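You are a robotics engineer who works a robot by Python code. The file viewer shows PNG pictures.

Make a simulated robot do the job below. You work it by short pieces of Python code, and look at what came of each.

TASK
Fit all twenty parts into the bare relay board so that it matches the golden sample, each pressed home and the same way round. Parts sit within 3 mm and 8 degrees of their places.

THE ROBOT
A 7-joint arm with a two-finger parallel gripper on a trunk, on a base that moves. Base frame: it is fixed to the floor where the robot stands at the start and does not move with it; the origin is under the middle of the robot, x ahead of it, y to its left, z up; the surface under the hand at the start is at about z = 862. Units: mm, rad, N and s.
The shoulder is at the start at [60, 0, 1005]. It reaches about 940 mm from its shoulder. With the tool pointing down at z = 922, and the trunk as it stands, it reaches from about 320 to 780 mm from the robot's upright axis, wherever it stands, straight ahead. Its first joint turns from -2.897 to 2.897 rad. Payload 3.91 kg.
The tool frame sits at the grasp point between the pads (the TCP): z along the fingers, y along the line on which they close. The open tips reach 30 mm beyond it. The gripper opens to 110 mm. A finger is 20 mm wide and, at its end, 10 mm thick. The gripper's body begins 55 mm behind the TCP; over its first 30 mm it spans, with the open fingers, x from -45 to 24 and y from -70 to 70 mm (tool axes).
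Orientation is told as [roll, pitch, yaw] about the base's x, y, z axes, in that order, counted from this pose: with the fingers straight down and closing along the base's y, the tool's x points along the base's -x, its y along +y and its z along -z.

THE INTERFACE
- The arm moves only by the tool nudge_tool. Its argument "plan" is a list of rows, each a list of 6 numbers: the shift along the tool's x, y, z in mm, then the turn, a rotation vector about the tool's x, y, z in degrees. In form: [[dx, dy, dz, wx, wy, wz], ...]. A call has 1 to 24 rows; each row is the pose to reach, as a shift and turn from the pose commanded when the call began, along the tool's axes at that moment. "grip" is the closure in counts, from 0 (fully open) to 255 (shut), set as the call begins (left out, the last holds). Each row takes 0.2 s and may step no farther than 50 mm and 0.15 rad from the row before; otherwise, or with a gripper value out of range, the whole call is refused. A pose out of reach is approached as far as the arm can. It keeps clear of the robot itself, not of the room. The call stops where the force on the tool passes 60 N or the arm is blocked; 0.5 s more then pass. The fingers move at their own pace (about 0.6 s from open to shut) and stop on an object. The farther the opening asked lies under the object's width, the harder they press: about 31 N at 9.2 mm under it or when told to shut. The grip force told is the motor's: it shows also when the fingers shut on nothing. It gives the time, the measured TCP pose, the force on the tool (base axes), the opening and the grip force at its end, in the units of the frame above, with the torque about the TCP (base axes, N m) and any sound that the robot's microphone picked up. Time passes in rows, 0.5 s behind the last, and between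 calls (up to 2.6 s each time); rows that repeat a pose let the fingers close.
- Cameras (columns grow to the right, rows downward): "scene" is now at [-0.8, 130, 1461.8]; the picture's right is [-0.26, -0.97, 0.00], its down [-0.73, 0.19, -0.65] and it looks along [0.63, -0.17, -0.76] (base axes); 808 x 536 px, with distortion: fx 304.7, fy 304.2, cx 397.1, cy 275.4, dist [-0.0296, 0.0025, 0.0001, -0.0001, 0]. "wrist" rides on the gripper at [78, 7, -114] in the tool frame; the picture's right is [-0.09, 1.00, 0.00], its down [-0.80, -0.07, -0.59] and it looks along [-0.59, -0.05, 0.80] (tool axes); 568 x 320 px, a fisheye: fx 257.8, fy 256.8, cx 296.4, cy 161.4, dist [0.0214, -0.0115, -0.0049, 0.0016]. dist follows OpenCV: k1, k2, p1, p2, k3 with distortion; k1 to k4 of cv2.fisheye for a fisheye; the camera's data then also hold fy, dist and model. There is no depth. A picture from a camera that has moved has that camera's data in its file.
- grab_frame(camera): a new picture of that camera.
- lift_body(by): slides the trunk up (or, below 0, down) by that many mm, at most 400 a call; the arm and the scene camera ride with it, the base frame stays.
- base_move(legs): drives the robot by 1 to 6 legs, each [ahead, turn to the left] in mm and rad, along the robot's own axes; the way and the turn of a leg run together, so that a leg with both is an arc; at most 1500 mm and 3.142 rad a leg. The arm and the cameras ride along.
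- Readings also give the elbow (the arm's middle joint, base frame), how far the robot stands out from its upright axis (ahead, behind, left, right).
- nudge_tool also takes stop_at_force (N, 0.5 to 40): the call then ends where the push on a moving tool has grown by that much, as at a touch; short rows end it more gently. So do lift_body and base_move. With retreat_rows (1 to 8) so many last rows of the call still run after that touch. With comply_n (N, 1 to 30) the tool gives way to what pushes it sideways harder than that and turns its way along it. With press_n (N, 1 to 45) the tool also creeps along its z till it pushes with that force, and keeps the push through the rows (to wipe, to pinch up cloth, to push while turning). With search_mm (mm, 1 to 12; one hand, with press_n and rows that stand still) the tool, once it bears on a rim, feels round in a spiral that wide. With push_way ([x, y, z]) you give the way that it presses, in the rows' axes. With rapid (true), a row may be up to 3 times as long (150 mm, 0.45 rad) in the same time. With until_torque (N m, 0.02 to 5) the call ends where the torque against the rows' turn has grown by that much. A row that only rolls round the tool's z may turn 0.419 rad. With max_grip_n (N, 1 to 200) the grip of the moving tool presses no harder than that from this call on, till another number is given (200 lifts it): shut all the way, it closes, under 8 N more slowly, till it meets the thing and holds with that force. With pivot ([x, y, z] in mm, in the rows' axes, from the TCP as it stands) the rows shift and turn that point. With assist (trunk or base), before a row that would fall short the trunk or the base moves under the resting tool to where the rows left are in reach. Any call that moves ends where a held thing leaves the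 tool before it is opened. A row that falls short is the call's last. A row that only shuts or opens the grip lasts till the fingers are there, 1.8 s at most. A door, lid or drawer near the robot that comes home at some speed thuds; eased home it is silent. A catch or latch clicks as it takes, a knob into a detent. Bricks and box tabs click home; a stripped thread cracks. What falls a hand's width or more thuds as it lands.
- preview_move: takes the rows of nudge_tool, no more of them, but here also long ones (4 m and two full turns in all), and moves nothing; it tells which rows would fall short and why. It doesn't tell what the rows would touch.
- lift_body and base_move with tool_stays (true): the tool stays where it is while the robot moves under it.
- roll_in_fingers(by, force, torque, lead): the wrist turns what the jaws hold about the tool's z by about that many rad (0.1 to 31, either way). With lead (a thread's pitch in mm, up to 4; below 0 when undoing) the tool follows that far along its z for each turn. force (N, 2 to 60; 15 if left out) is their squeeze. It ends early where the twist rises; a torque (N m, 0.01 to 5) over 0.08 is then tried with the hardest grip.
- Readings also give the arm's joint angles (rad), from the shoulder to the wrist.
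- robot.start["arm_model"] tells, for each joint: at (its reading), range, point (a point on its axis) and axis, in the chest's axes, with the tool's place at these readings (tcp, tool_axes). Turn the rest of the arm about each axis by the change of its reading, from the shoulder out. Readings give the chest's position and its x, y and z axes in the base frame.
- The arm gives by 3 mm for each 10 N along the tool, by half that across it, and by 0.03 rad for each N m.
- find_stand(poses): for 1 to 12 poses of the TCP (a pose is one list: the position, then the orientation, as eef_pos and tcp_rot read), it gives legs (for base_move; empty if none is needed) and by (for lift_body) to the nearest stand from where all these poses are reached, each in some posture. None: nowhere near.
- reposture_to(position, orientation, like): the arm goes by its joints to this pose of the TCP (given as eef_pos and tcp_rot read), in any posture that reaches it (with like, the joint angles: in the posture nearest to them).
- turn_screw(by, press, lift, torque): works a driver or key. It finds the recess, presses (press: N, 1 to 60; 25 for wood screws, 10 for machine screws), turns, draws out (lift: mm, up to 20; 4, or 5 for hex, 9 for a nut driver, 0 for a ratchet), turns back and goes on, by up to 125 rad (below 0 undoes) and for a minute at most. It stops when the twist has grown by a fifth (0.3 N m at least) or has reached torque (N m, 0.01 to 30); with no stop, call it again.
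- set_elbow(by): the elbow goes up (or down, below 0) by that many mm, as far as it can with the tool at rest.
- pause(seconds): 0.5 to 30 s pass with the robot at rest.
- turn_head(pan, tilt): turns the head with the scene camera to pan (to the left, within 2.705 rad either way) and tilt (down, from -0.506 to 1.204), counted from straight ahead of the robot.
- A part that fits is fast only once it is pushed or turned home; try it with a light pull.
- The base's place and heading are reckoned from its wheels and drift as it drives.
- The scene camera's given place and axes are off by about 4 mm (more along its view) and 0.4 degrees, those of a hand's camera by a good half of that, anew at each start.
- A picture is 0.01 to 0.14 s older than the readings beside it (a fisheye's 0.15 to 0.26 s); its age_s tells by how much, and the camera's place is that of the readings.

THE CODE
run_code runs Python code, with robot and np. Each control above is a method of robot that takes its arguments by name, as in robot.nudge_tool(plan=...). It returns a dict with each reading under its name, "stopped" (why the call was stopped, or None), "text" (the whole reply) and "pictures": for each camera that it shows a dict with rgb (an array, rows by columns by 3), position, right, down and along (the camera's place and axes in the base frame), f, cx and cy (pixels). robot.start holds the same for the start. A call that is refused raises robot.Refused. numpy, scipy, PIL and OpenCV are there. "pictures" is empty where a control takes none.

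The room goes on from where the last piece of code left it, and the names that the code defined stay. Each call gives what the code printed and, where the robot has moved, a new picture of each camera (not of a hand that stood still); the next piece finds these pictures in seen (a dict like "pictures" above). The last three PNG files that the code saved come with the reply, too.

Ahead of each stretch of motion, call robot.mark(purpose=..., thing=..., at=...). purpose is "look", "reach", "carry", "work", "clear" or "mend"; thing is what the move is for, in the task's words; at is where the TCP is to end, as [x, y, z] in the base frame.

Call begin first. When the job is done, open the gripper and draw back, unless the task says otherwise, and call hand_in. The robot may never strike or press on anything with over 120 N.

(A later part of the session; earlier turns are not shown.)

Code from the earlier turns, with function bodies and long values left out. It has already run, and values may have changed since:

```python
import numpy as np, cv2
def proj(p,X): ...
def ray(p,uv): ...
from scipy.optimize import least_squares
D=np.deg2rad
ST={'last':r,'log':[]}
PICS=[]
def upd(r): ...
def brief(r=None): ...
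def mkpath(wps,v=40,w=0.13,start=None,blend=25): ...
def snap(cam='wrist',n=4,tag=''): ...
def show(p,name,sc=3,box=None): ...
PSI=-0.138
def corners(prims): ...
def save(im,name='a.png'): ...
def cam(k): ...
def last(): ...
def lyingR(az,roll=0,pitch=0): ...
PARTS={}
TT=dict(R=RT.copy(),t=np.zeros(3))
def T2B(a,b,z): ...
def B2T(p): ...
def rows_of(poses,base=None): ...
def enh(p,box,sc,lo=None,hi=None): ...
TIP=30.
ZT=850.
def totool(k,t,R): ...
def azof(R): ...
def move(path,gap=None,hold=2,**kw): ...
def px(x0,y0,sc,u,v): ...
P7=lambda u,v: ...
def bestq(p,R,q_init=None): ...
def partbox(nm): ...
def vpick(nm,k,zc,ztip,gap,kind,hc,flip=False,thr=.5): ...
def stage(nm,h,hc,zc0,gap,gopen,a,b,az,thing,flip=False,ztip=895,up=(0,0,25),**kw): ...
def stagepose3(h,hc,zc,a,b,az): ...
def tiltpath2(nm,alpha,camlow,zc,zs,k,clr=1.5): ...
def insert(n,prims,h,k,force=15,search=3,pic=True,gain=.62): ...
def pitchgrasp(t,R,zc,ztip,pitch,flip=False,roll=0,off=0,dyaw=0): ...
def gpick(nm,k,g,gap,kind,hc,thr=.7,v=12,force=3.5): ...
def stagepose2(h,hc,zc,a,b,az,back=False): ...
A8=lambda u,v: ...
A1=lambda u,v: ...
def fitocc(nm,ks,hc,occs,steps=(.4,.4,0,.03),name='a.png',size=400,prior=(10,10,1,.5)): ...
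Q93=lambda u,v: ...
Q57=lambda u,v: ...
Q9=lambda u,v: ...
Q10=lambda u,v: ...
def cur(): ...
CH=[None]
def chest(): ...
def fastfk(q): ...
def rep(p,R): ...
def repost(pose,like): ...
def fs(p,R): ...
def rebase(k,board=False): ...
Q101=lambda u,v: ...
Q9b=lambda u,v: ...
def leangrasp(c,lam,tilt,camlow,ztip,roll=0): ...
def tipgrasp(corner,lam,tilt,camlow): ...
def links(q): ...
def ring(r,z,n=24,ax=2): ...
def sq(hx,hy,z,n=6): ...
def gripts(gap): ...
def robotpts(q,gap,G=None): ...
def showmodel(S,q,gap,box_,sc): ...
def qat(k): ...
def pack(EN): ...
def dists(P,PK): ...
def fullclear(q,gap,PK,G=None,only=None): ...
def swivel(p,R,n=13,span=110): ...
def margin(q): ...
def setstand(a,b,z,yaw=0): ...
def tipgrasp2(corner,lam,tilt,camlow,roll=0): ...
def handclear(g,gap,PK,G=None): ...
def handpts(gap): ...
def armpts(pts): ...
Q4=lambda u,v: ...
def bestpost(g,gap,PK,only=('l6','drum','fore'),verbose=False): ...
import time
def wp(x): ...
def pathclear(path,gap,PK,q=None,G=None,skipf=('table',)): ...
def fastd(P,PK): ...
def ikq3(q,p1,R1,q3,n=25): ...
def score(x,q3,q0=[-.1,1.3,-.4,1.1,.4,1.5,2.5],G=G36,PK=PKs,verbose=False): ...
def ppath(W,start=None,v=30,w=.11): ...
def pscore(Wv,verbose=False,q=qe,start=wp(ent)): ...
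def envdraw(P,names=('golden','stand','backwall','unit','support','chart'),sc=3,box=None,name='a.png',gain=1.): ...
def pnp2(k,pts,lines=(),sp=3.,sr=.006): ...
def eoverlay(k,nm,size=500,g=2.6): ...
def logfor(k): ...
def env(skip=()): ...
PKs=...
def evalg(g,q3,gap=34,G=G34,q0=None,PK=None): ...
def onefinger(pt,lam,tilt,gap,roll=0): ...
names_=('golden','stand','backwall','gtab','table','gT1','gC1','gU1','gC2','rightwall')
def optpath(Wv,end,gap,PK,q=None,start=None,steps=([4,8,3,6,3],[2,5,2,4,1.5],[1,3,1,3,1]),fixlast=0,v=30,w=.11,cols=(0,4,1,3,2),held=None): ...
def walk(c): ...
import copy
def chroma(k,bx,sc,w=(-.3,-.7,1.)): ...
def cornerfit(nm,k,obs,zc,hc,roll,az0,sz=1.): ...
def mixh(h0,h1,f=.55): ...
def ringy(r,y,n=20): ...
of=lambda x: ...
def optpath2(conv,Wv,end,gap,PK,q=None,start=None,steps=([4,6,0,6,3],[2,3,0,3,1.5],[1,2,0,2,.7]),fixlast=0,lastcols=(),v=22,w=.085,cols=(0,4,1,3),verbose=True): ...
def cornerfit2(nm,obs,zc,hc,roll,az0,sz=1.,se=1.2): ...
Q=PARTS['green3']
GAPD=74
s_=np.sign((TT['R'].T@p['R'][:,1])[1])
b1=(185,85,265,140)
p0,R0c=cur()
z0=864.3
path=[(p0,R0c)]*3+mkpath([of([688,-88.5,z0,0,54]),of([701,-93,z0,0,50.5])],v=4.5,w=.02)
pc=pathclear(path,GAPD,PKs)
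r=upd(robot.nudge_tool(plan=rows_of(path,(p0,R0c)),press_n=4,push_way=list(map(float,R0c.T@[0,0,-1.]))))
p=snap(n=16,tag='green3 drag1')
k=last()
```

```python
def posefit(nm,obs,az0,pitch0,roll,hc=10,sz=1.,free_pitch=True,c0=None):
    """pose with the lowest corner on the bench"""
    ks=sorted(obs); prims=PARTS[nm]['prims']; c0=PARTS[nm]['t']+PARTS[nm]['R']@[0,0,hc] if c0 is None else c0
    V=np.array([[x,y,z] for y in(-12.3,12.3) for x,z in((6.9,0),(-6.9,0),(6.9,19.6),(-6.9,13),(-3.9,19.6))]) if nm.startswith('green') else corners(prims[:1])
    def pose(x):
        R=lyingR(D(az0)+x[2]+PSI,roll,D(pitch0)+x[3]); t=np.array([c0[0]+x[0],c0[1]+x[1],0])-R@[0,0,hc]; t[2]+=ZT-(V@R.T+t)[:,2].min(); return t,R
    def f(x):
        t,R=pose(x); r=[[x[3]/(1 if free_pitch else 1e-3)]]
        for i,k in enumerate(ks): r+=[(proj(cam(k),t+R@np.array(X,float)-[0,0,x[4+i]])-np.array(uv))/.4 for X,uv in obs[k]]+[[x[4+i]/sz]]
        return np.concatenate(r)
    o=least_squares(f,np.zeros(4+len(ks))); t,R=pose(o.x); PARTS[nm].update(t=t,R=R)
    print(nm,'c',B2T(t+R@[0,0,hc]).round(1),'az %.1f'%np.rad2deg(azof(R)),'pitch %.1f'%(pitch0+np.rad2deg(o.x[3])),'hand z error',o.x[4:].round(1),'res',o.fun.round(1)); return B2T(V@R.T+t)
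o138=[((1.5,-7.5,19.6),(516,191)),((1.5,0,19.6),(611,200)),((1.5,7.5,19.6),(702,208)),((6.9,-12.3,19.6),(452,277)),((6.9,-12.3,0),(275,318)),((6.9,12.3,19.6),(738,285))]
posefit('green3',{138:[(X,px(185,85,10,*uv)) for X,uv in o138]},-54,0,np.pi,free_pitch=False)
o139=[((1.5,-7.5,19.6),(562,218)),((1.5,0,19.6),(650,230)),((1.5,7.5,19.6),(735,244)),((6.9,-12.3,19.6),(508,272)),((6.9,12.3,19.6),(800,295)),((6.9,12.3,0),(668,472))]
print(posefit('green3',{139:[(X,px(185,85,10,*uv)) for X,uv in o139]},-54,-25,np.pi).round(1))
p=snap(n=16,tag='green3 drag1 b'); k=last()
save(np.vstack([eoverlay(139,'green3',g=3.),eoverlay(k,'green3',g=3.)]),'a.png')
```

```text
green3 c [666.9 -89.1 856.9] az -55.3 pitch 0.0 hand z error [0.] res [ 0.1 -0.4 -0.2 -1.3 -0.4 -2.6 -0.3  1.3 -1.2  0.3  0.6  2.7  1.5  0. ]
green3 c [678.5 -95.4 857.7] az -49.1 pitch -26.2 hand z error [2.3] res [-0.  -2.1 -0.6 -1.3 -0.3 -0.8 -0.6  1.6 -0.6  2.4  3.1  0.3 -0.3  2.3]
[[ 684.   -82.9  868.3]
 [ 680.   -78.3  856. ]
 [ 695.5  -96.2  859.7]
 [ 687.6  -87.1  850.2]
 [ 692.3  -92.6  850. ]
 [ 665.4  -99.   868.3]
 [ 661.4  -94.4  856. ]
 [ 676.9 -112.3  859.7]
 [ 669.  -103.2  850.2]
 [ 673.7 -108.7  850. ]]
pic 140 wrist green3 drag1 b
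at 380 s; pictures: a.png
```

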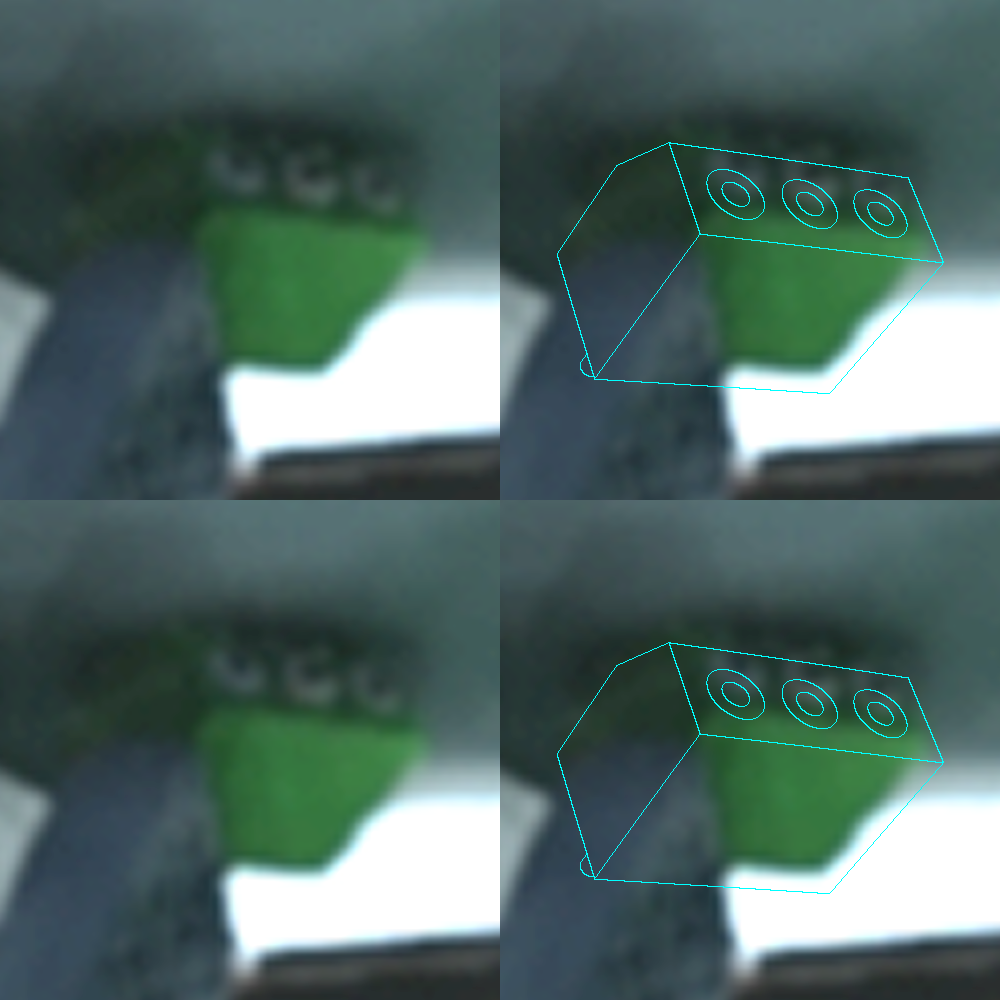

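```python
robot.mark(purpose='mend',thing='green terminal block tipped onto its chamfer: set the fingertip farther in',at=list(map(float,of([676,-89,864,0,57.2])[0])))
path=mkpath([of([700,-92.5,870.5,0,52.5])],v=8,w=.05); pc=pathclear(path,GAPD,PKs); print([c[0] for c in pc])
r=move(path)
p=snap(n=16,tag='green3 lifted'); k=last(); print('tip edge',B2T(p['tcp']+p['R']@[10,s_*(GAPD/2+5),TIP]))
b1=(195,80,275,135);save(np.vstack([np.hstack([enh(PICS[k],b1,10,lo=0,hi=60),chroma(k,b1,10,(-.4,1,-.6))]),np.pad(eoverlay(k,'green3',g=3.),((0,0),(0,600),(0,0)))]),'a.png')
```

```text
[(14.2, 'drum', 'backwall'), (12.0, 'drum', 'backwall'), (11.1, 'drum', 'backwall')]
t 380.6 pos [690.1, -232.5, 897.1] rot [-0.002, -0.911, 3.001] F [0.16, 0.08, 0.01] T [0.01, 0.01, 0.01] gap 73.7 gf 0.0 stop None
   q [0.04, 1.351, -0.403, 0.965, 0.147, 1.756, 2.78] elbow [597.7, -104.5, 1212.2]
   >> joints allow a turn about the tool's z of: [0.524, -6.283]
pic 141 wrist green3 lifted
tip edge [699.918 -93.019 870.862]
at 381 s; pictures: scene, wrist, a.png
```

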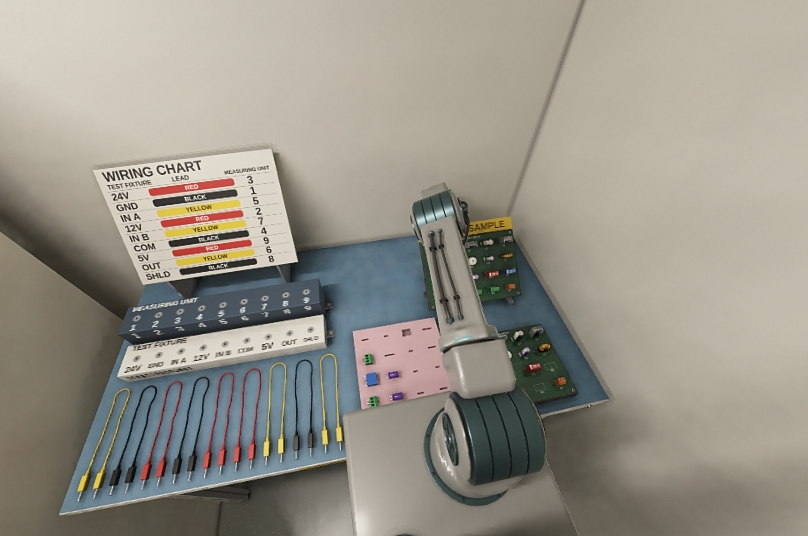

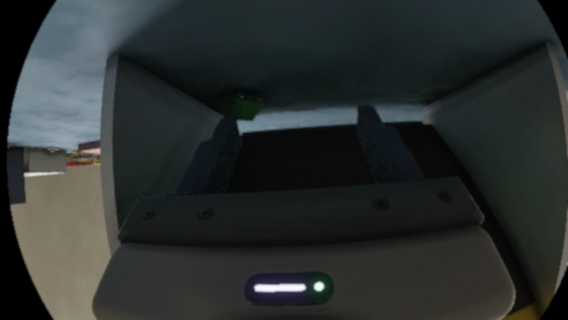

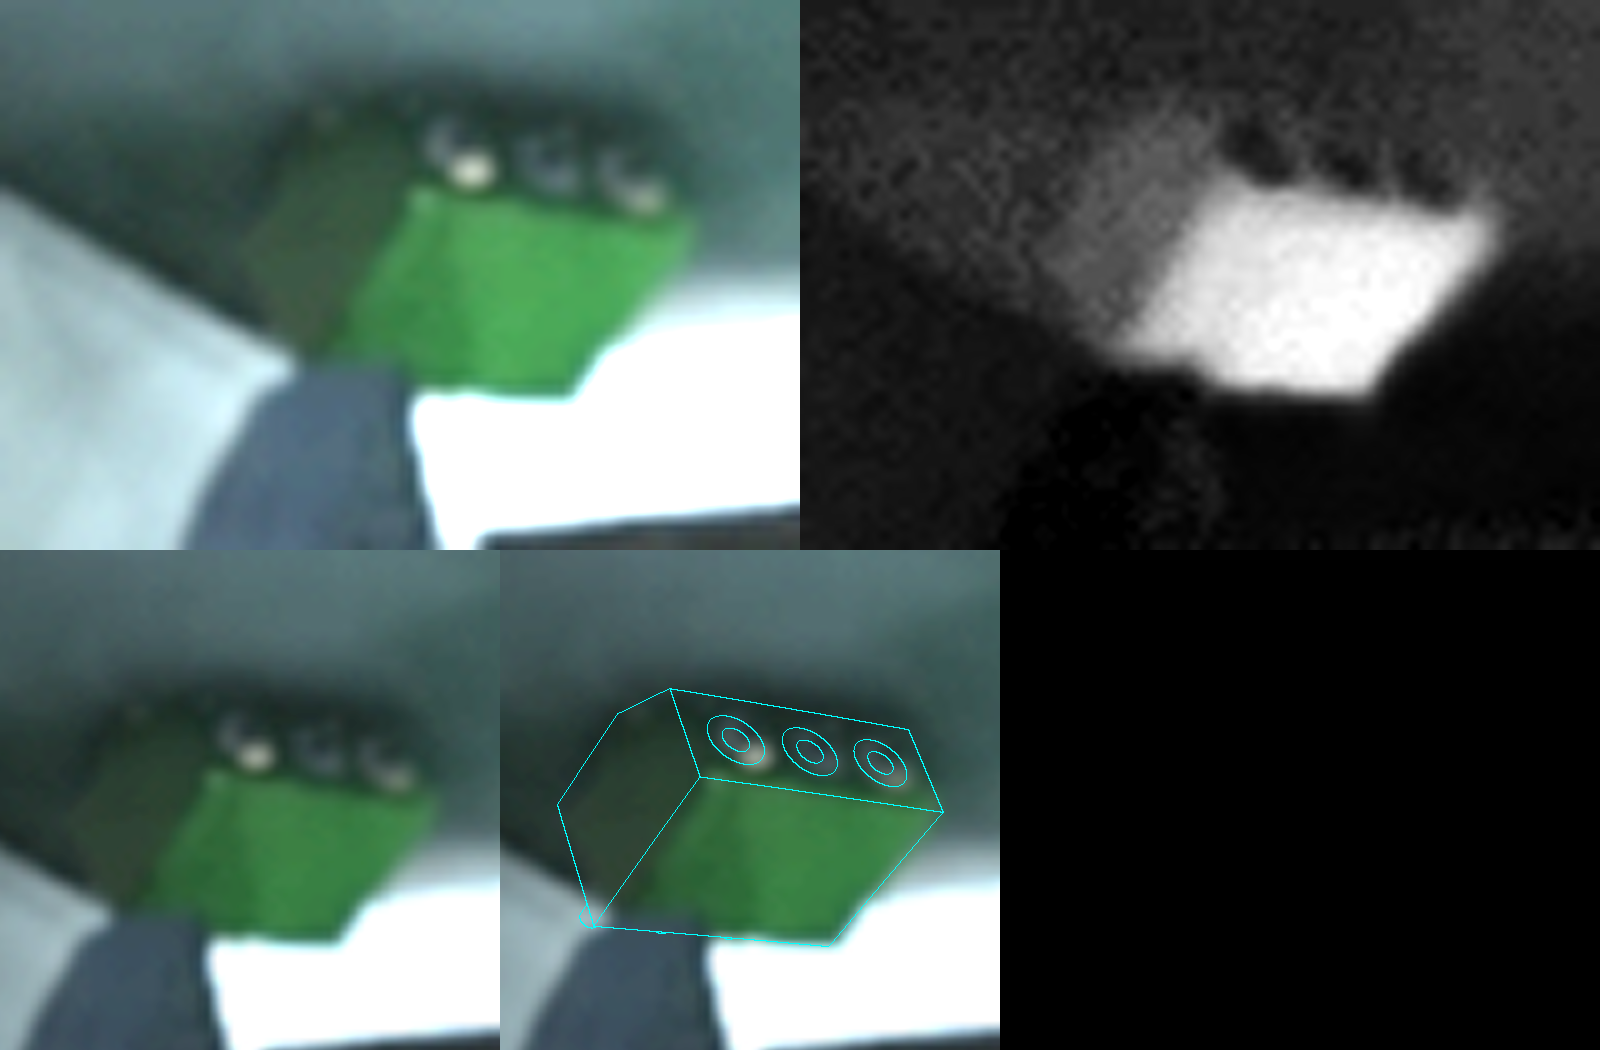

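```python
o141=[((1.5,-7.5,19.6),(457,148)),((1.5,0,19.6),(547,163)),((1.5,7.5,19.6),(632,180)),((6.9,-12.1,19.5),(410,186)),((6.9,12.1,19.5),(700,220)),((6.9,12.1,0),(570,400)),((-6.9,-12.1,0),(240,255))]
V=posefit('green3',{141:[(X,px(195,80,10,*uv)) for X,uv in o141]},-49,-26,np.pi,sz=1.2); print(V.round(1))
V=posefit('green3',{141:[(X,px(195,80,10,*uv)) for X,uv in o141],139:[(X,px(185,85,10,*uv)) for X,uv in o139]},-49,-26,np.pi,sz=1.2); print(V.round(1))
G_=gripts(GAPD)
for a_,b_ in ((675,-88),(673,-90)):
  for tilt in (57.5,58.5,59.5):
    path=mkpath([of([688,-90,871,0,tilt-1.5]),of([a_,b_,870.5,0,tilt]),of([a_,b_,863.8,0,tilt-1])],v=6,w=.03)
    pc=pathclear(path,GAPD,PKs,G=G_); print(a_,tilt,sorted(set(c[0] for c in pc))[:3],[c for c in fullclear(pc[-1][2],GAPD,PKs,G_)[:3]])
```

```text
green3 c [675.3 -95.3 858.3] az -48.7 pitch -31.0 hand z error [0.9] res [-0.1 -1.4 -1.2 -1.6 -1.5 -1.5 -2.3  1.9  1.1  0.5  2.9  0.7  2.4  1.4 -1.2  0.7]
[[ 681.2  -83.4  869.3]
 [ 676.5  -78.   857.5]
 [ 692.3  -96.   859.3]
 [ 683.9  -86.4  850.8]
 [ 688.6  -91.8  850. ]
 [ 662.7  -99.6  869.3]
 [ 658.   -94.3  857.5]
 [ 673.8 -112.2  859.3]
 [ 665.4 -102.6  850.8]
 [ 670.2 -108.1  850. ]]
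green3 c [674.9 -94.9 858.1] az -48.6 pitch -29.8 hand z error [3.2 1. ] res [-0.1 -1.2 -0.3 -0.7 -0.2 -0.6 -0.6  3.2 -1.4  2.9  2.   3.1  1.   2.6 -2.2 -0.9 -2.4 -1.2 -2.4 -2.   0.9  1.7 -0.6  3.4 -0.7  1.7  0.8 -2.4  0.8]
[[ 680.6  -82.8  869.1]
 [ 676.1  -77.7  857.1]
 [ 691.9  -95.6  859.4]
 [ 683.5  -86.1  850.7]
 [ 688.3  -91.6  850. ]
 [ 662.1  -99.1  869.1]
 [ 657.6  -93.9  857.1]
 [ 673.4 -111.8  859.4]
 [ 665.1 -102.4  850.7]
 [ 669.9 -107.8  850. ]]
675 57.5 [(5.0, 'body', 'golden'), (6.8, 'body', 'golden'), (7.4, 'body', 'golden')] [(8.0, 'body', 'golden'), (8.2, 'fore', 'golden'), (12.5, 'body', 'stand')]
675 58.5 [(6.7, 'fore', 'golden'), (6.9, 'body', 'golden'), (7.6, 'fore', 'golden')] [(6.7, 'fore', 'golden'), (9.6, 'body', 'golden'), (9.9, 'cam', 'table')]
675 59.5 [(4.7, 'fore', 'golden'), (5.6, 'fore', 'golden'), (8.0, 'fore', 'golden')] [(4.7, 'fore', 'golden'), (7.1, 'cam', 'table'), (11.2, 'body', 'golden')]
673 57.5 [(3.9, 'body', 'golden'), (5.5, 'body', 'golden'), (6.6, 'body', 'golden')] [(6.7, 'body', 'golden'), (7.6, 'fore', 'golden'), (12.7, 'cam', 'table')]
673 58.5 [(5.3, 'body', 'golden'), (5.8, 'fore', 'golden'), (6.7, 'fore', 'golden')] [(5.8, 'fore', 'golden'), (8.3, 'body', 'golden'), (9.9, 'cam', 'table')]
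673 59.5 [(4.5, 'fore', 'golden'), (5.4, 'fore', 'golden'), (7.3, 'body', 'golden')] [(4.5, 'fore', 'golden'), (7.1, 'cam', 'table'), (9.9, 'body', 'golden')]
at 381 s; pictures: none, as the robot has not moved
```

```python
GAPD=80; G_=gripts(GAPD)
path=mkpath([of([690,-88,867,0,54.5]),of([674,-84.5,866.8,0,57.5])],v=7,w=.035)+[of([674,-84.5,z,0,57.3]) for z in(866,865,864,863,862,861)]
pc=pathclear(path,GAPD,PKs,G=G_); print([c[0] for c in pc[:-2]])
r=move(path,gap=GAPD,hold=0,stop_at_force=2.5)
p=snap(n=16,tag='green3 touch 2'); k=last(); print('tip edge',B2T(p['tcp']+p['R']@[10,s_*(GAPD/2+5),TIP]))
b1=(185,80,275,135);save(np.hstack([enh(PICS[k],b1,10,lo=0,hi=70),chroma(k,b1,10,(-.4,1,-.6))]),'a.png')
```

```text
[(12.0, 'body', 'golden'), (12.1, 'body', 'golden'), (9.8, 'body', 'golden'), (7.6, 'body', 'golden'), (6.7, 'body', 'golden'), (7.0, 'body', 'golden'), (7.3, 'fore', 'golden'), (6.7, 'fore', 'golden'), (6.1, 'fore', 'golden')]
t 383.4 pos [668.4, -225.7, 888.1] rot [0.002, -1.004, 3.001] F [0.7, 0.1, 1.5] T [0.07, 0.01, -0.03] gap 80.0 gf 0.1 stop stopped in row 11: the force on the tool changed by as much as was asked; the commanded pose now lies on the row's line, as far along as the tool got
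   q [0.023, 1.368, -0.41, 1.018, 0.129, 1.777, 2.775] elbow [597.0, -95.2, 1204.4]
   >> joints allow a turn about the tool's z of: [0.698, -6.283]
   >> stopped in row 11: the force on the tool changed by as much as was asked; the commanded pose now lies on the row's line, as far along as the tool got
pic 142 wrist green3 touch 2
tip edge [674.973 -86.439 863.507]
at 383 s; pictures: scene, wrist, a.png
```

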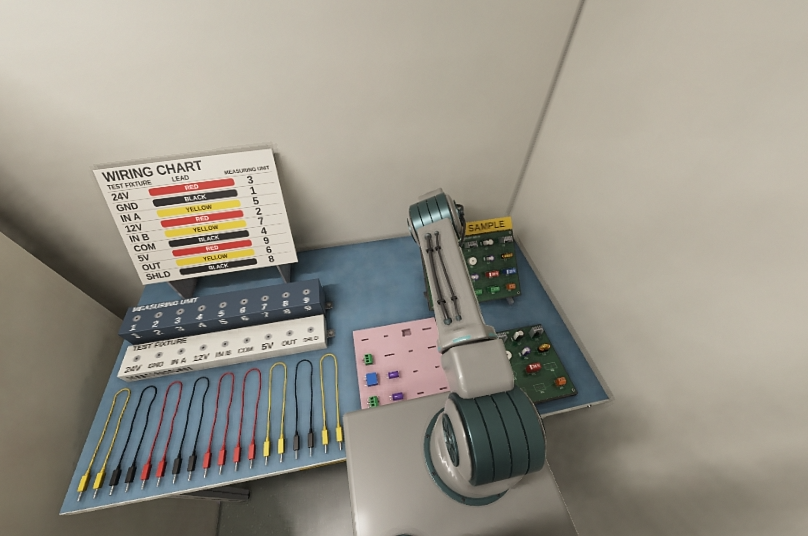

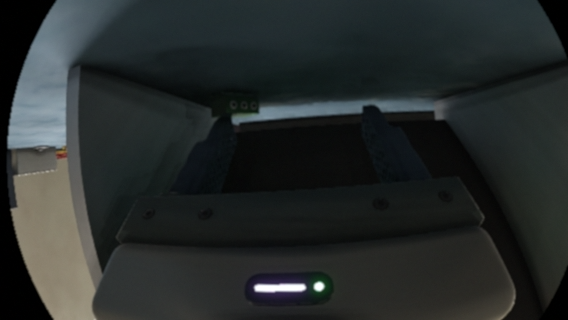

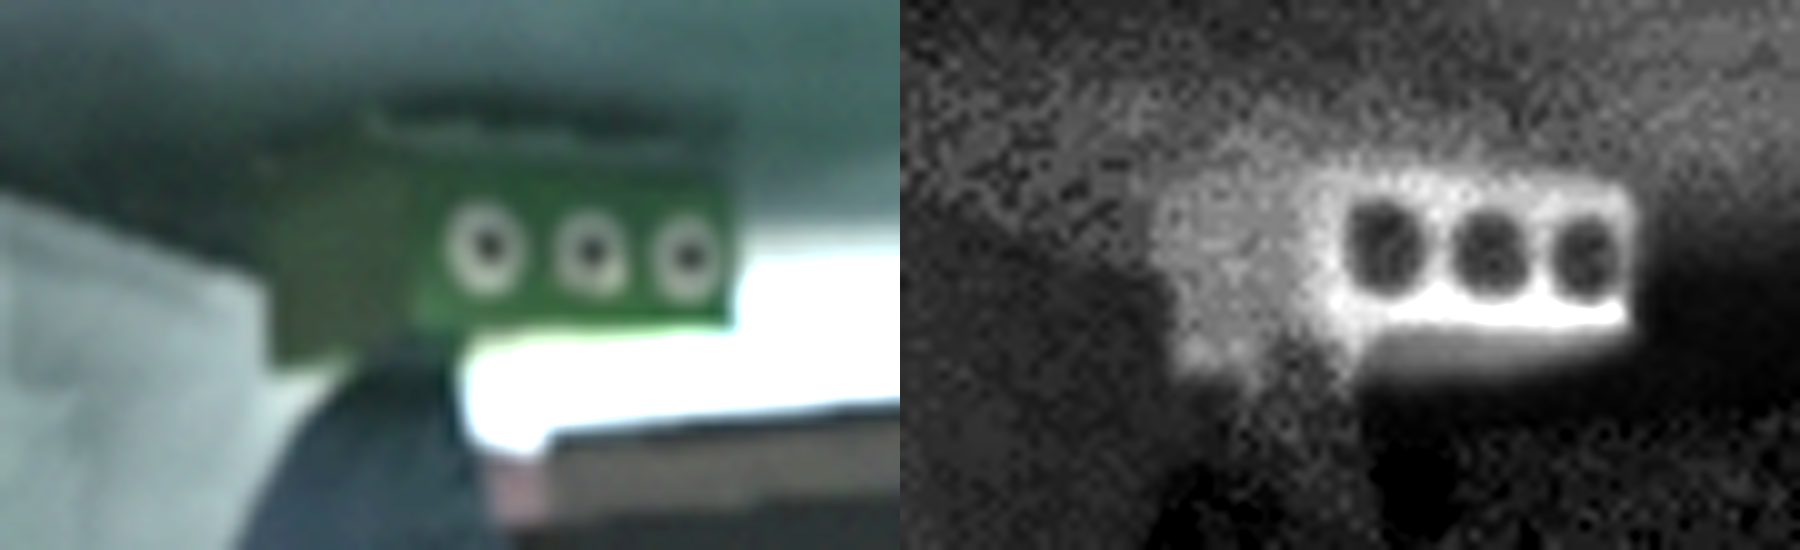

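```python
o142=[((1.5,-7.5,19.3),(490,246)),((1.5,0,19.3),(593,252)),((1.5,7.5,19.3),(690,257)),((6.9,-12.1,19.4),(412,328)),((6.9,-12.1,0.2),(272,372)),((6.9,12.1,19.4),(733,330))]
V=posefit('green3',{142:[(X,px(185,80,10,*uv)) for X,uv in o142]},-49,0,np.pi,free_pitch=False); Q=PARTS['green3']
t_,R_=totool(142,Q['t'],Q['R']); print('tip flat in part frame',[(R_.T@(np.array([10,s_*(40+d),TIP])-t_)).round(1) for d in(0,6.5)])
save(eoverlay(142,'green3',g=3.),'a.png')
keep=copy.deepcopy(Q)
posefit('green3',{138:[(X,px(185,85,10,*uv)) for X,uv in [((1.5,-7.5,19.3),(516,191)),((1.5,0,19.3),(611,200)),((1.5,7.5,19.3),(702,208)),((6.9,-12.1,19.4),(452,277)),((6.9,-12.1,0.2),(275,318)),((6.9,12.1,19.4),(738,285))]]},-54,0,np.pi,free_pitch=False)
t_,R_=totool(138,Q['t'],Q['R']); print('first try: tip flat in part frame',[(R_.T@(np.array([10,s_*(37+d),TIP])-t_)).round(1) for d in(0,6.5)])
PARTS['green3']=keep
```

```text
green3 c [669.3 -92.2 856.9] az -49.2 pitch 0.0 hand z error [0.5] res [ 0.1 -1.7 -0.7 -2.1 -1.1 -2.3 -1.1  3.   0.3  0.4  1.1  2.7  1.7  0.5]
tip flat in part frame [array([ 6.6, -4.8, 13.1]), array([ 6.6, -9. ,  8.2])]
green3 c [669.5 -89.9 856.9] az -55.6 pitch 0.0 hand z error [-0.4] res [ 0.1 -0.8 -0.4 -1.5 -0.5 -2.5 -0.4  1.6 -1.1  0.5  0.7  2.6  1.7 -0.4]
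first try: tip flat in part frame [array([ 7.6, -4. , 15. ]), array([ 7.6, -7.6,  9.7])]
at 383 s; pictures: a.png
```

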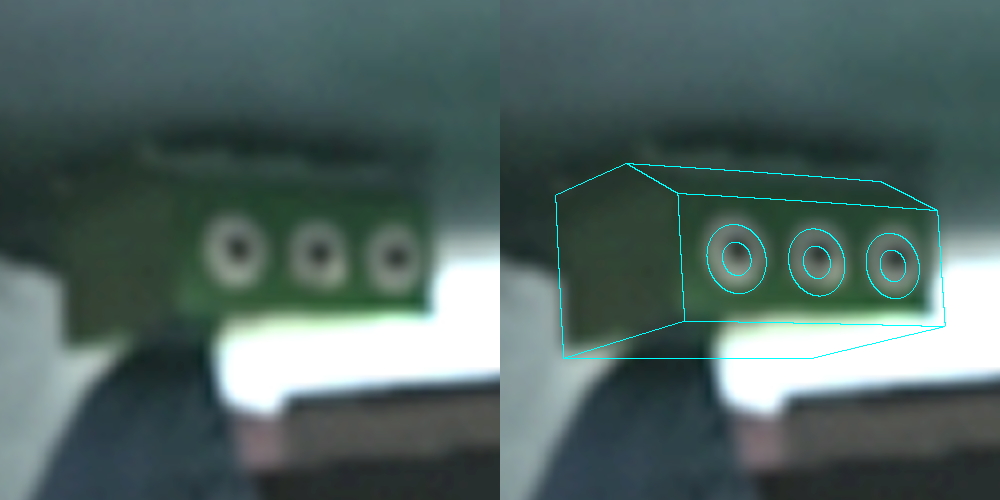

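```python
t0=time.time(); GG={g:gripts(g) for g in(80,95,110)}
def dense(P): return P
for A,zc_ in ((168,1161),(168,1165),(195,1165)):
    setstand(A,6.5,zc_)
    for a_ in (666,662):
        res=[]
        for gap in (95,110):
            for lam in (0,3,6,8):
                for tilt in (56.5,58,59.5):
                    for q3 in (-.4,-.1):
                        s1=evalg(onefinger([a_,-90,863.8],lam,tilt,gap),q3,gap,GG[gap]); s2=evalg(onefinger([a_,-90,866],lam,tilt,gap),q3,gap,GG[gap])
                        if s1[2] is not None and s1[2][6]<2.95: res.append((min(s1[1][0][0],s2[1][0][0]),gap,lam,tilt,q3,s1[1],s1[2][6].round(2)))
        res.sort(key=lambda r:-r[0]); print(A,zc_,a_,res[0]); print('          ',[r_ for r_ in res if r_[4]==-.4][0])
CH[0]=None; print(time.time()-t0)
```

```text
168 1161 666 (4.1, 95, 6, 58, -0.1, [(4.1, 'fore', 'golden'), (6.6, 'body', 'golden'), (7.0, 'body', 'stand'), (8.5, 'cam', 'table')], np.float64(2.87))
           (3.9, 110, 8, 56.5, -0.4, [(4.2, 'body', 'stand'), (4.2, 'fore', 'golden'), (5.5, 'body', 'golden'), (6.4, 'finger', 'stand')], np.float64(2.69))
168 1161 662 (2.4, 110, 8, 58, -0.1, [(2.4, 'fore', 'golden'), (4.0, 'body', 'stand'), (5.3, 'body', 'golden'), (6.3, 'finger', 'stand')], np.float64(2.85))
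           (1.3, 110, 8, 56.5, -0.4, [(2.9, 'fore', 'golden'), (3.0, 'body', 'golden'), (4.2, 'body', 'stand'), (6.4, 'finger', 'stand')], np.float64(2.69))
168 1165 666 (4.3, 95, 6, 58, -0.1, [(4.3, 'fore', 'golden'), (6.6, 'body', 'golden'), (7.0, 'body', 'stand'), (8.5, 'cam', 'table')], np.float64(2.88))
           (3.9, 110, 8, 56.5, -0.4, [(4.2, 'body', 'stand'), (4.4, 'fore', 'golden'), (5.5, 'body', 'golden'), (6.4, 'finger', 'stand')], np.float64(2.69))
168 1165 662 (2.6, 110, 8, 58, -0.1, [(2.6, 'fore', 'golden'), (4.0, 'body', 'stand'), (5.3, 'body', 'golden'), (6.3, 'finger', 'stand')], np.float64(2.85))
           (1.3, 110, 8, 56.5, -0.4, [(3.0, 'body', 'golden'), (3.1, 'fore', 'golden'), (4.2, 'body', 'stand'), (6.4, 'finger', 'stand')], np.float64(2.69))
195 1165 666 (5.4, 110, 6, 58, -0.4, [(6.9, 'body', 'stand'), (7.1, 'body', 'golden'), (8.5, 'cam', 'table'), (8.7, 'finger', 'stand')], np.float64(2.71))
           (5.4, 110, 6, 58, -0.4, [(6.9, 'body', 'stand'), (7.1, 'body', 'golden'), (8.5, 'cam', 'table'), (8.7, 'finger', 'stand')], np.float64(2.71))
195 1165 662 (4.3, 95, 6, 59.5, -0.1, [(4.3, 'cam', 'table'), (6.4, 'body', 'golden'), (6.8, 'body', 'stand'), (8.6, 'finger', 'stand')], np.float64(2.89))
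           (4.2, 95, 6, 59.5, -0.4, [(4.2, 'cam', 'table'), (6.4, 'body', 'golden'), (6.8, 'body', 'stand'), (8.0, 'fore', 'golden')], np.float64(2.71))
5.596599340438843
at 383 s; pictures: none, as the robot has not moved
```

```python
ims=[]
for k in (131,137):
    ims.append(enh(PICS[k],(400,90,568,320),5,lo=0,hi=70))
save(np.hstack(ims),'a.png')
ims=[]
for k in (131,137):
    ims.append(enh(PICS[k],(480,220,568,320),9,lo=0,hi=110))
save(np.hstack(ims),'b.png')
save(enh(PICS[129],(0,100,230,320),5,lo=0,hi=70),'c.png')
```

```text
at 383 s; pictures: a.png, b.png, c.png
```

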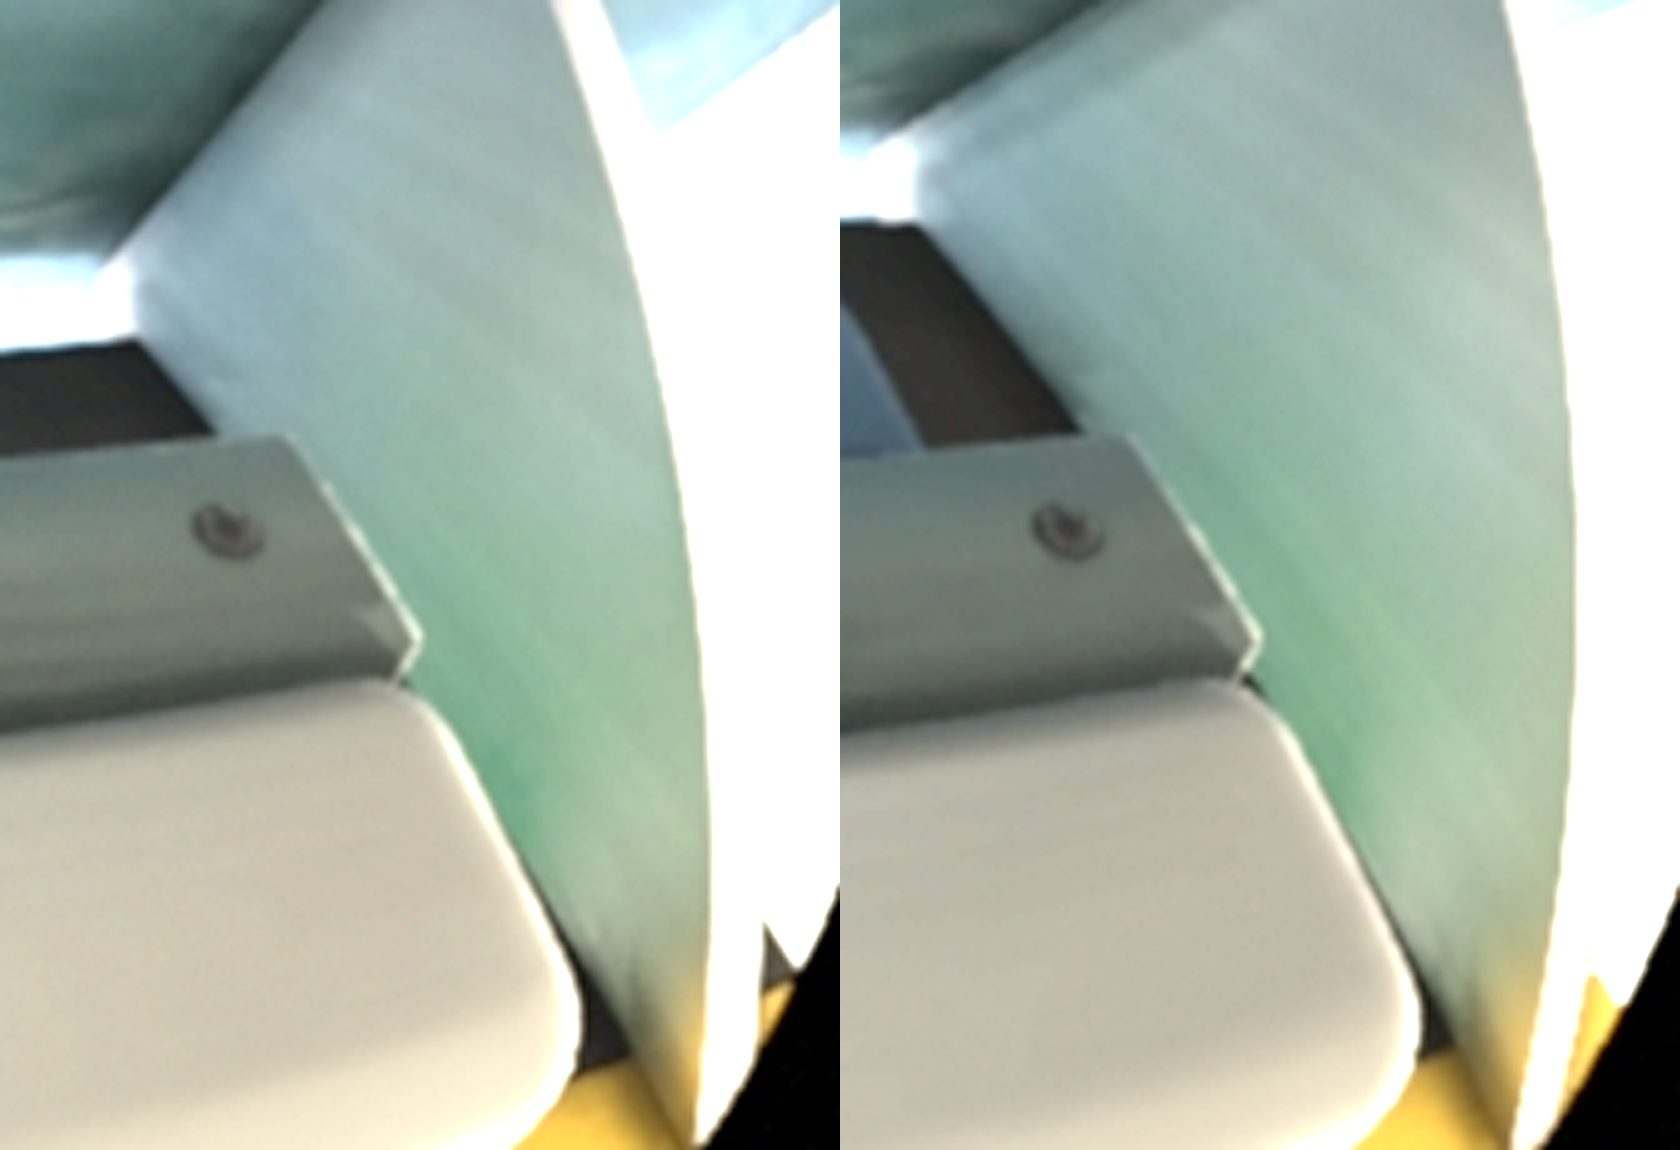

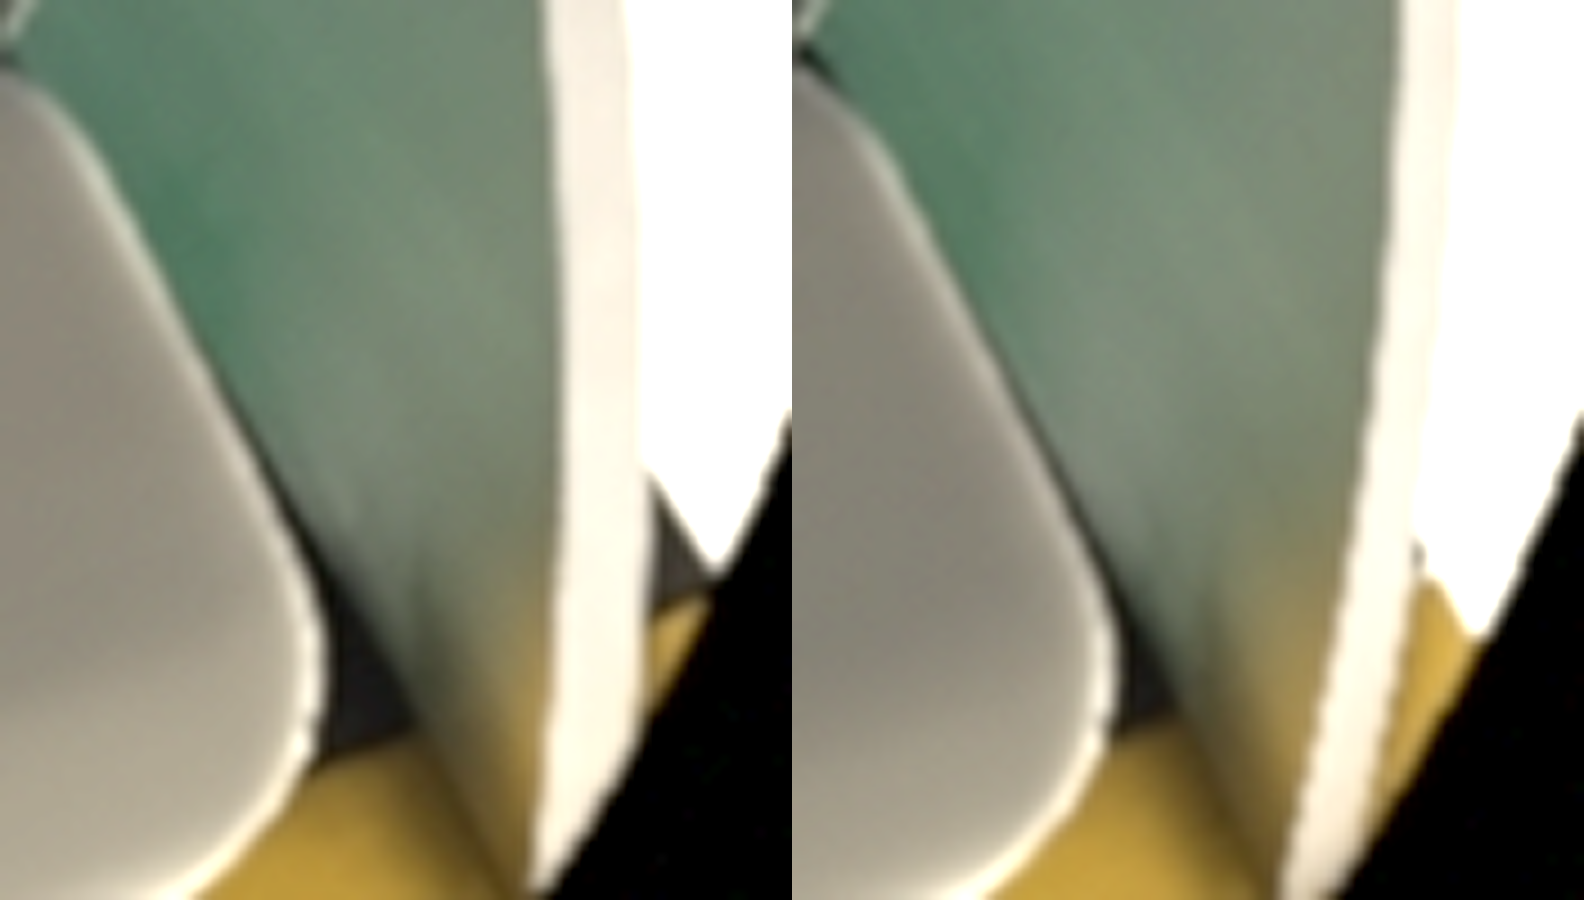

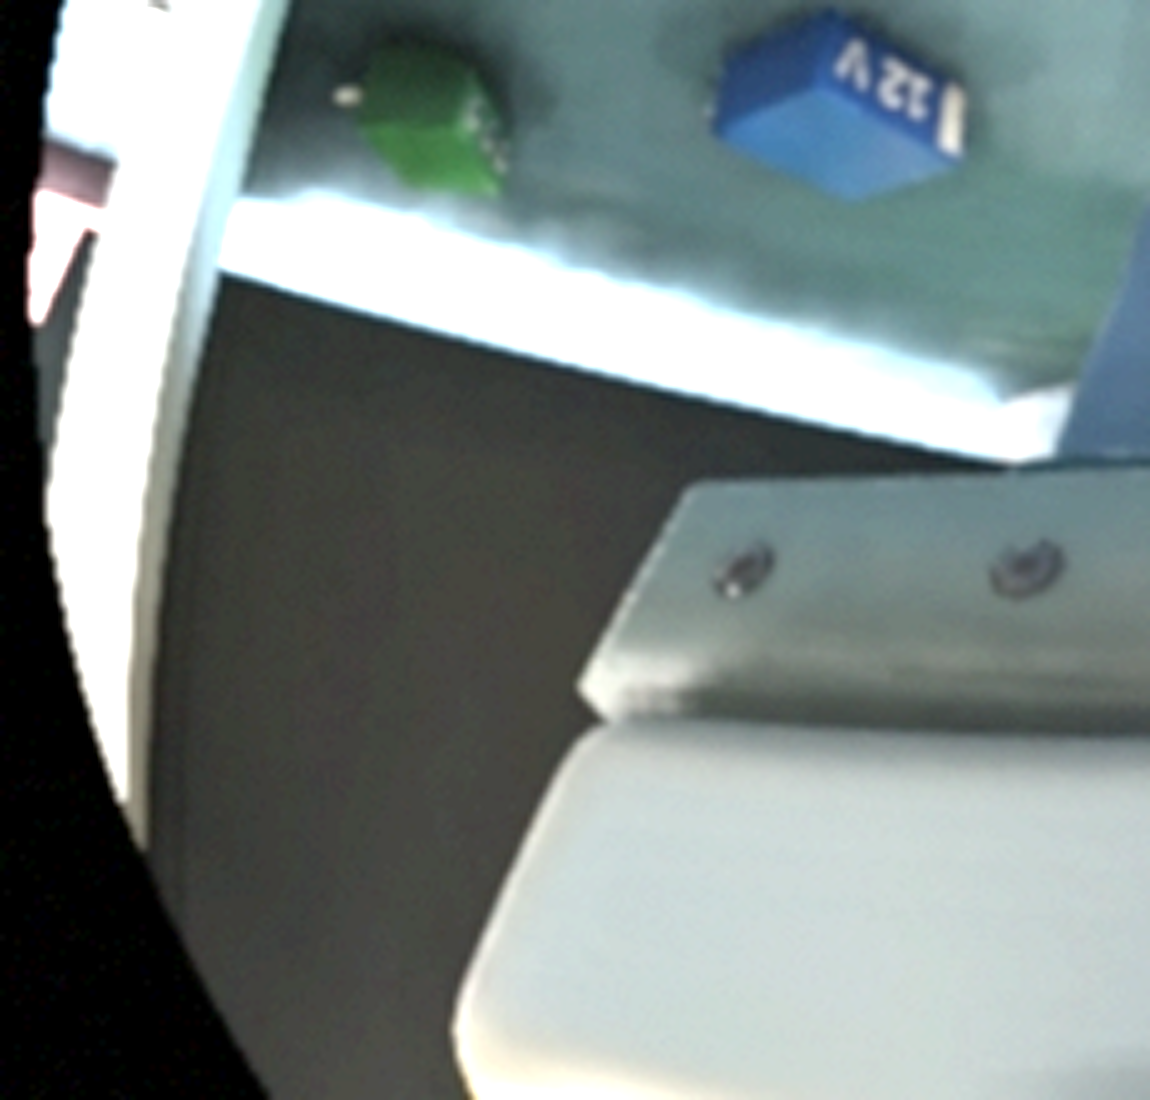

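```python
def onb(P,uv,b):
    d=TT['R'].T@ray(P,np.array(uv,float)); o=B2T(P['position']); return o+d*(b-o[1])/d[1]
ge=[e for e in env() if e[0]=='golden'][0]; print(ge)
def gl(X): return ((X-ge[1])@ge[3]).round(1)
for k,bs,uvs in [(131,-275.3,[(137,340),(215,435),(575,960),(632,1058),(697,1145)]),(137,-273.9,[(80,225),(240,435),(410,680),(612,1050),(672,1145)])]:
    for uv in uvs:
        X=onb(cam(k),px(400,90,5,*uv),bs); print(k,X.round(1),gl(X))
# the sign's top edge, from the pictures taken from the front
for k in (2,6,7): print(k,B2T(PICS[k]['position']).round())
show(PICS[2],'a.png',3)
```

```text
('golden', array([ 686.954, -165.649,  952.851]), array([119. , 136. ,   7.5]), array([[ 0.766, -0.   , -0.643],
       [ 0.   ,  1.   , -0.   ],
       [ 0.643,  0.   ,  0.766]]))
131 [ 592.2 -275.3  868.2] [-127.  -109.7   -4. ]
131 [ 629.  -275.3  898.6] [ -79.3 -109.7   -4.3]
131 [ 736.7 -275.3  987.8] [  60.6 -109.7   -5.2]
131 [ 750.3 -275.3  998.4] [  77.8 -109.7   -5.8]
131 [ 765.  -275.3 1006.2] [  94.1 -109.7   -9.3]
137 [ 597.1 -273.9  870.7] [-121.6 -108.3   -5.2]
137 [ 654.8 -273.9  919.2] [ -46.3 -108.3   -5.1]
137 [ 701.6 -273.9  956.9] [  13.8 -108.3   -6.3]
137 [ 751.5 -273.9  998.6] [  78.8 -108.3   -6.5]
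137 [ 765.9 -273.9 1006.7] [  95.1 -108.3   -9.5]
2 [ 481. -163. 1160.]
6 [ 382. -186. 1182.]
7 [ 569.  105. 1103.]
at 383 s; pictures: a.png
```

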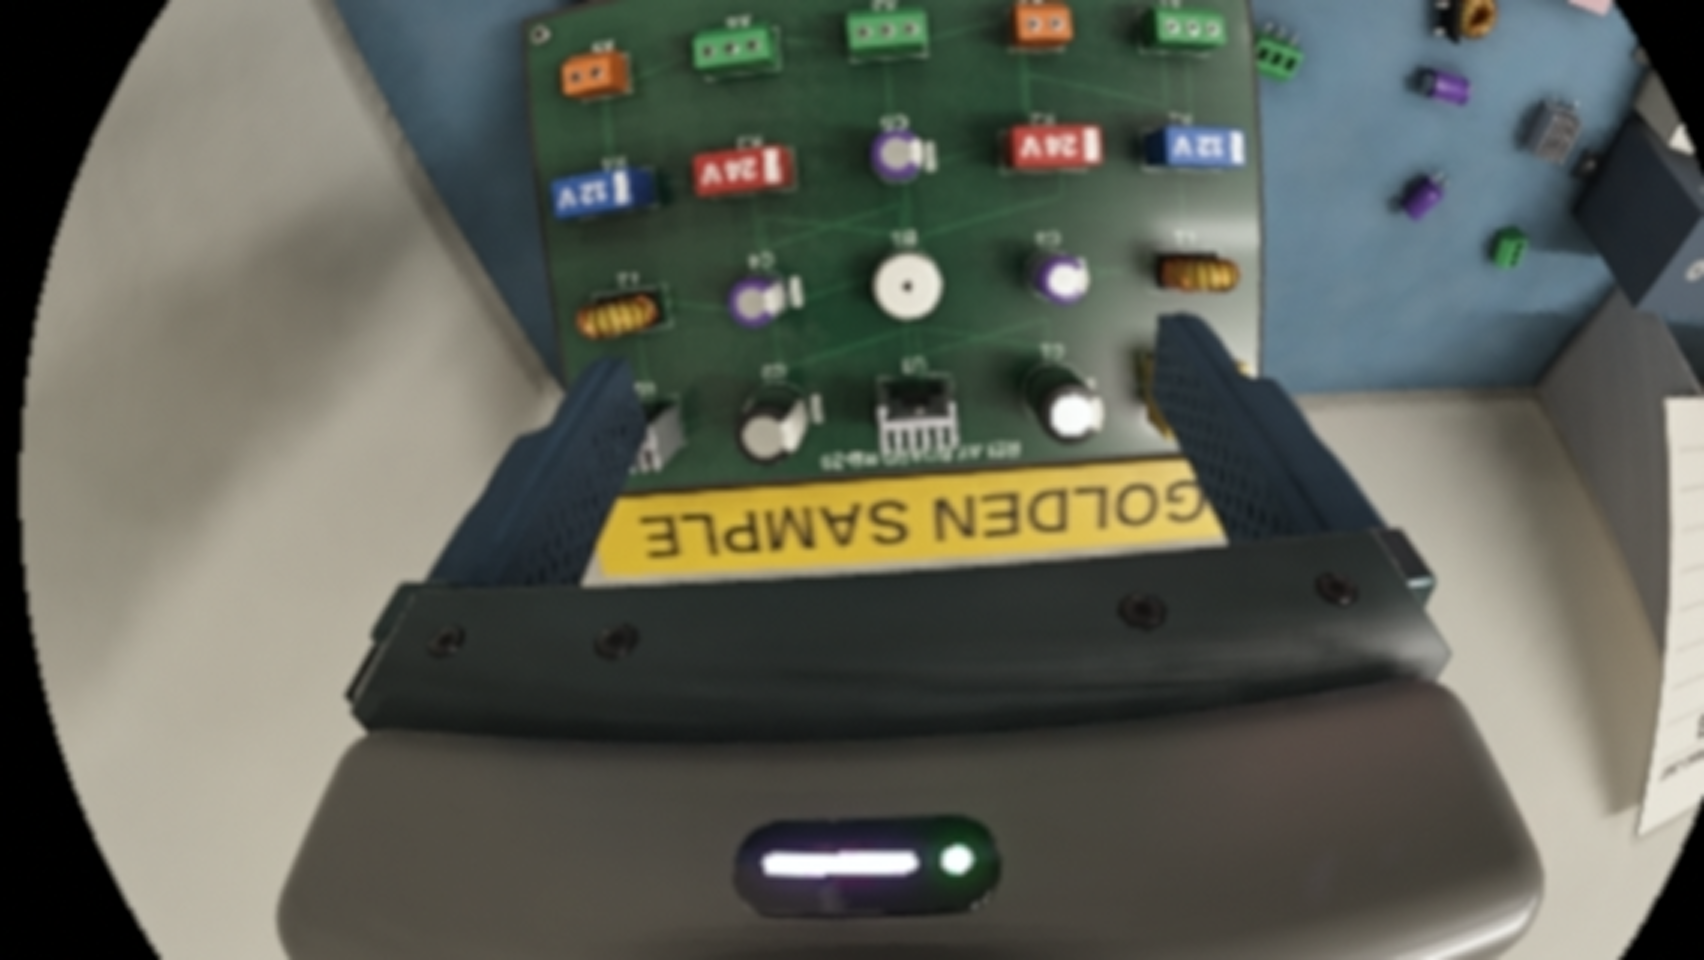

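```python
_env5=env
def env(skip=()):
    return [(e[0],e[1]+e[3]@[0,0,.75],e[2]-np.array([0,0,.75]),e[3]) if e[0]=='golden' else e for e in _env5(skip)]
PKs=pack([e for e in env(('blue2',)) if e[0] in names_])
for gap,lam,tilt in ((110,4,57),(110,4,56.3),(110,5.5,56.5),(100,4,57)):
    s1=evalg(onefinger([665.5,-87,863.8],lam,tilt,gap),-.41,gap,gripts(gap)); s2=evalg(onefinger([665.5,-87,866],lam,tilt,gap),-.41,gap,gripts(gap)); print(gap,lam,tilt,s1[1],s2[1][:2])
```

```text
110 4 57 [(3.6, 'fore', 'golden'), (5.9, 'body', 'golden'), (7.1, 'body', 'stand'), (8.3, 'finger', 'stand')] [(4.2, 'body', 'golden'), (4.9, 'fore', 'golden')]
110 4 56.3 [(4.5, 'fore', 'golden'), (4.8, 'body', 'golden'), (7.1, 'body', 'stand'), (8.3, 'finger', 'stand')] [(3.1, 'body', 'golden'), (6.1, 'fore', 'golden')]
110 5.5 56.5 [(4.3, 'fore', 'golden'), (4.9, 'body', 'stand'), (5.7, 'body', 'golden'), (6.4, 'finger', 'stand')] [(4.0, 'body', 'golden'), (4.9, 'body', 'stand')]
100 4 57 [(3.7, 'fore', 'golden'), (5.7, 'body', 'golden'), (7.1, 'body', 'stand'), (8.2, 'finger', 'stand')] [(4.0, 'body', 'golden'), (5.0, 'fore', 'golden')]
at 383 s; pictures: none, as the robot has not moved
```

```python
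G_=gripts(GAPD)
path=[of([674.5,-86.5,865.6,0,57.5])]+mkpath([of([665.3,-86.5,865.6,4,57])],v=3,w=.02,start=of([674.5,-86.5,865.6,0,57.5]))+[of([665.3,-86.5,z,4,56.8]) for z in(865,864,863,862,861)]
pc=pathclear(path,GAPD,PKs,G=G_); print([c[0] for c in pc[:-2]], fullclear(pc[-4][2],GAPD,PKs)[:4])
r=move(path,hold=0,stop_at_force=2.5)
p=snap(n=16,tag='green3 touch 3'); k=last(); print('tip edge',B2T(p['tcp']+p['R']@[10,s_*(GAPD/2+5),TIP]))
b1=(185,80,275,135);save(np.hstack([enh(PICS[k],b1,10,lo=0,hi=70),chroma(k,b1,10,(-.4,1,-.6))]),'a.png')
```

```text
[(7.4, 'fore', 'golden'), (7.0, 'fore', 'golden'), (6.7, 'fore', 'golden'), (5.7, 'body', 'golden'), (4.3, 'body', 'golden'), (3.7, 'body', 'golden'), (3.9, 'body', 'golden'), (4.0, 'fore', 'golden'), (3.4, 'fore', 'golden')] [(4.0, 'fore', 'golden'), (4.7, 'body', 'golden'), (6.6, 'body', 'stand'), (7.8, 'finger', 'stand')]
t 385.4 pos [662.3, -223.1, 890.1] rot [0.007, -0.995, 3.063] F [0.8, 0.1, -0.5] T [0.0, 0.04, -0.03] gap 80.0 gf 0.0 stop stopped in row 7: the force on the tool changed by as much as was asked; the commanded pose now lies on the row's line, as far along as the tool got
   q [-0.012, 1.333, -0.415, 1.094, 0.094, 1.716, 2.738] elbow [597.2, -89.7, 1221.6]
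   >> joints allow a turn about the tool's z of: [0.698, -6.283]
   >> stopped in row 7: the force on the tool changed by as much as was asked; the commanded pose now lies on the row's line, as far along as the tool got
pic 143 wrist green3 touch 3
tip edge [665.866 -86.192 865.206]
at 385 s; pictures: scene, wrist, a.png
```

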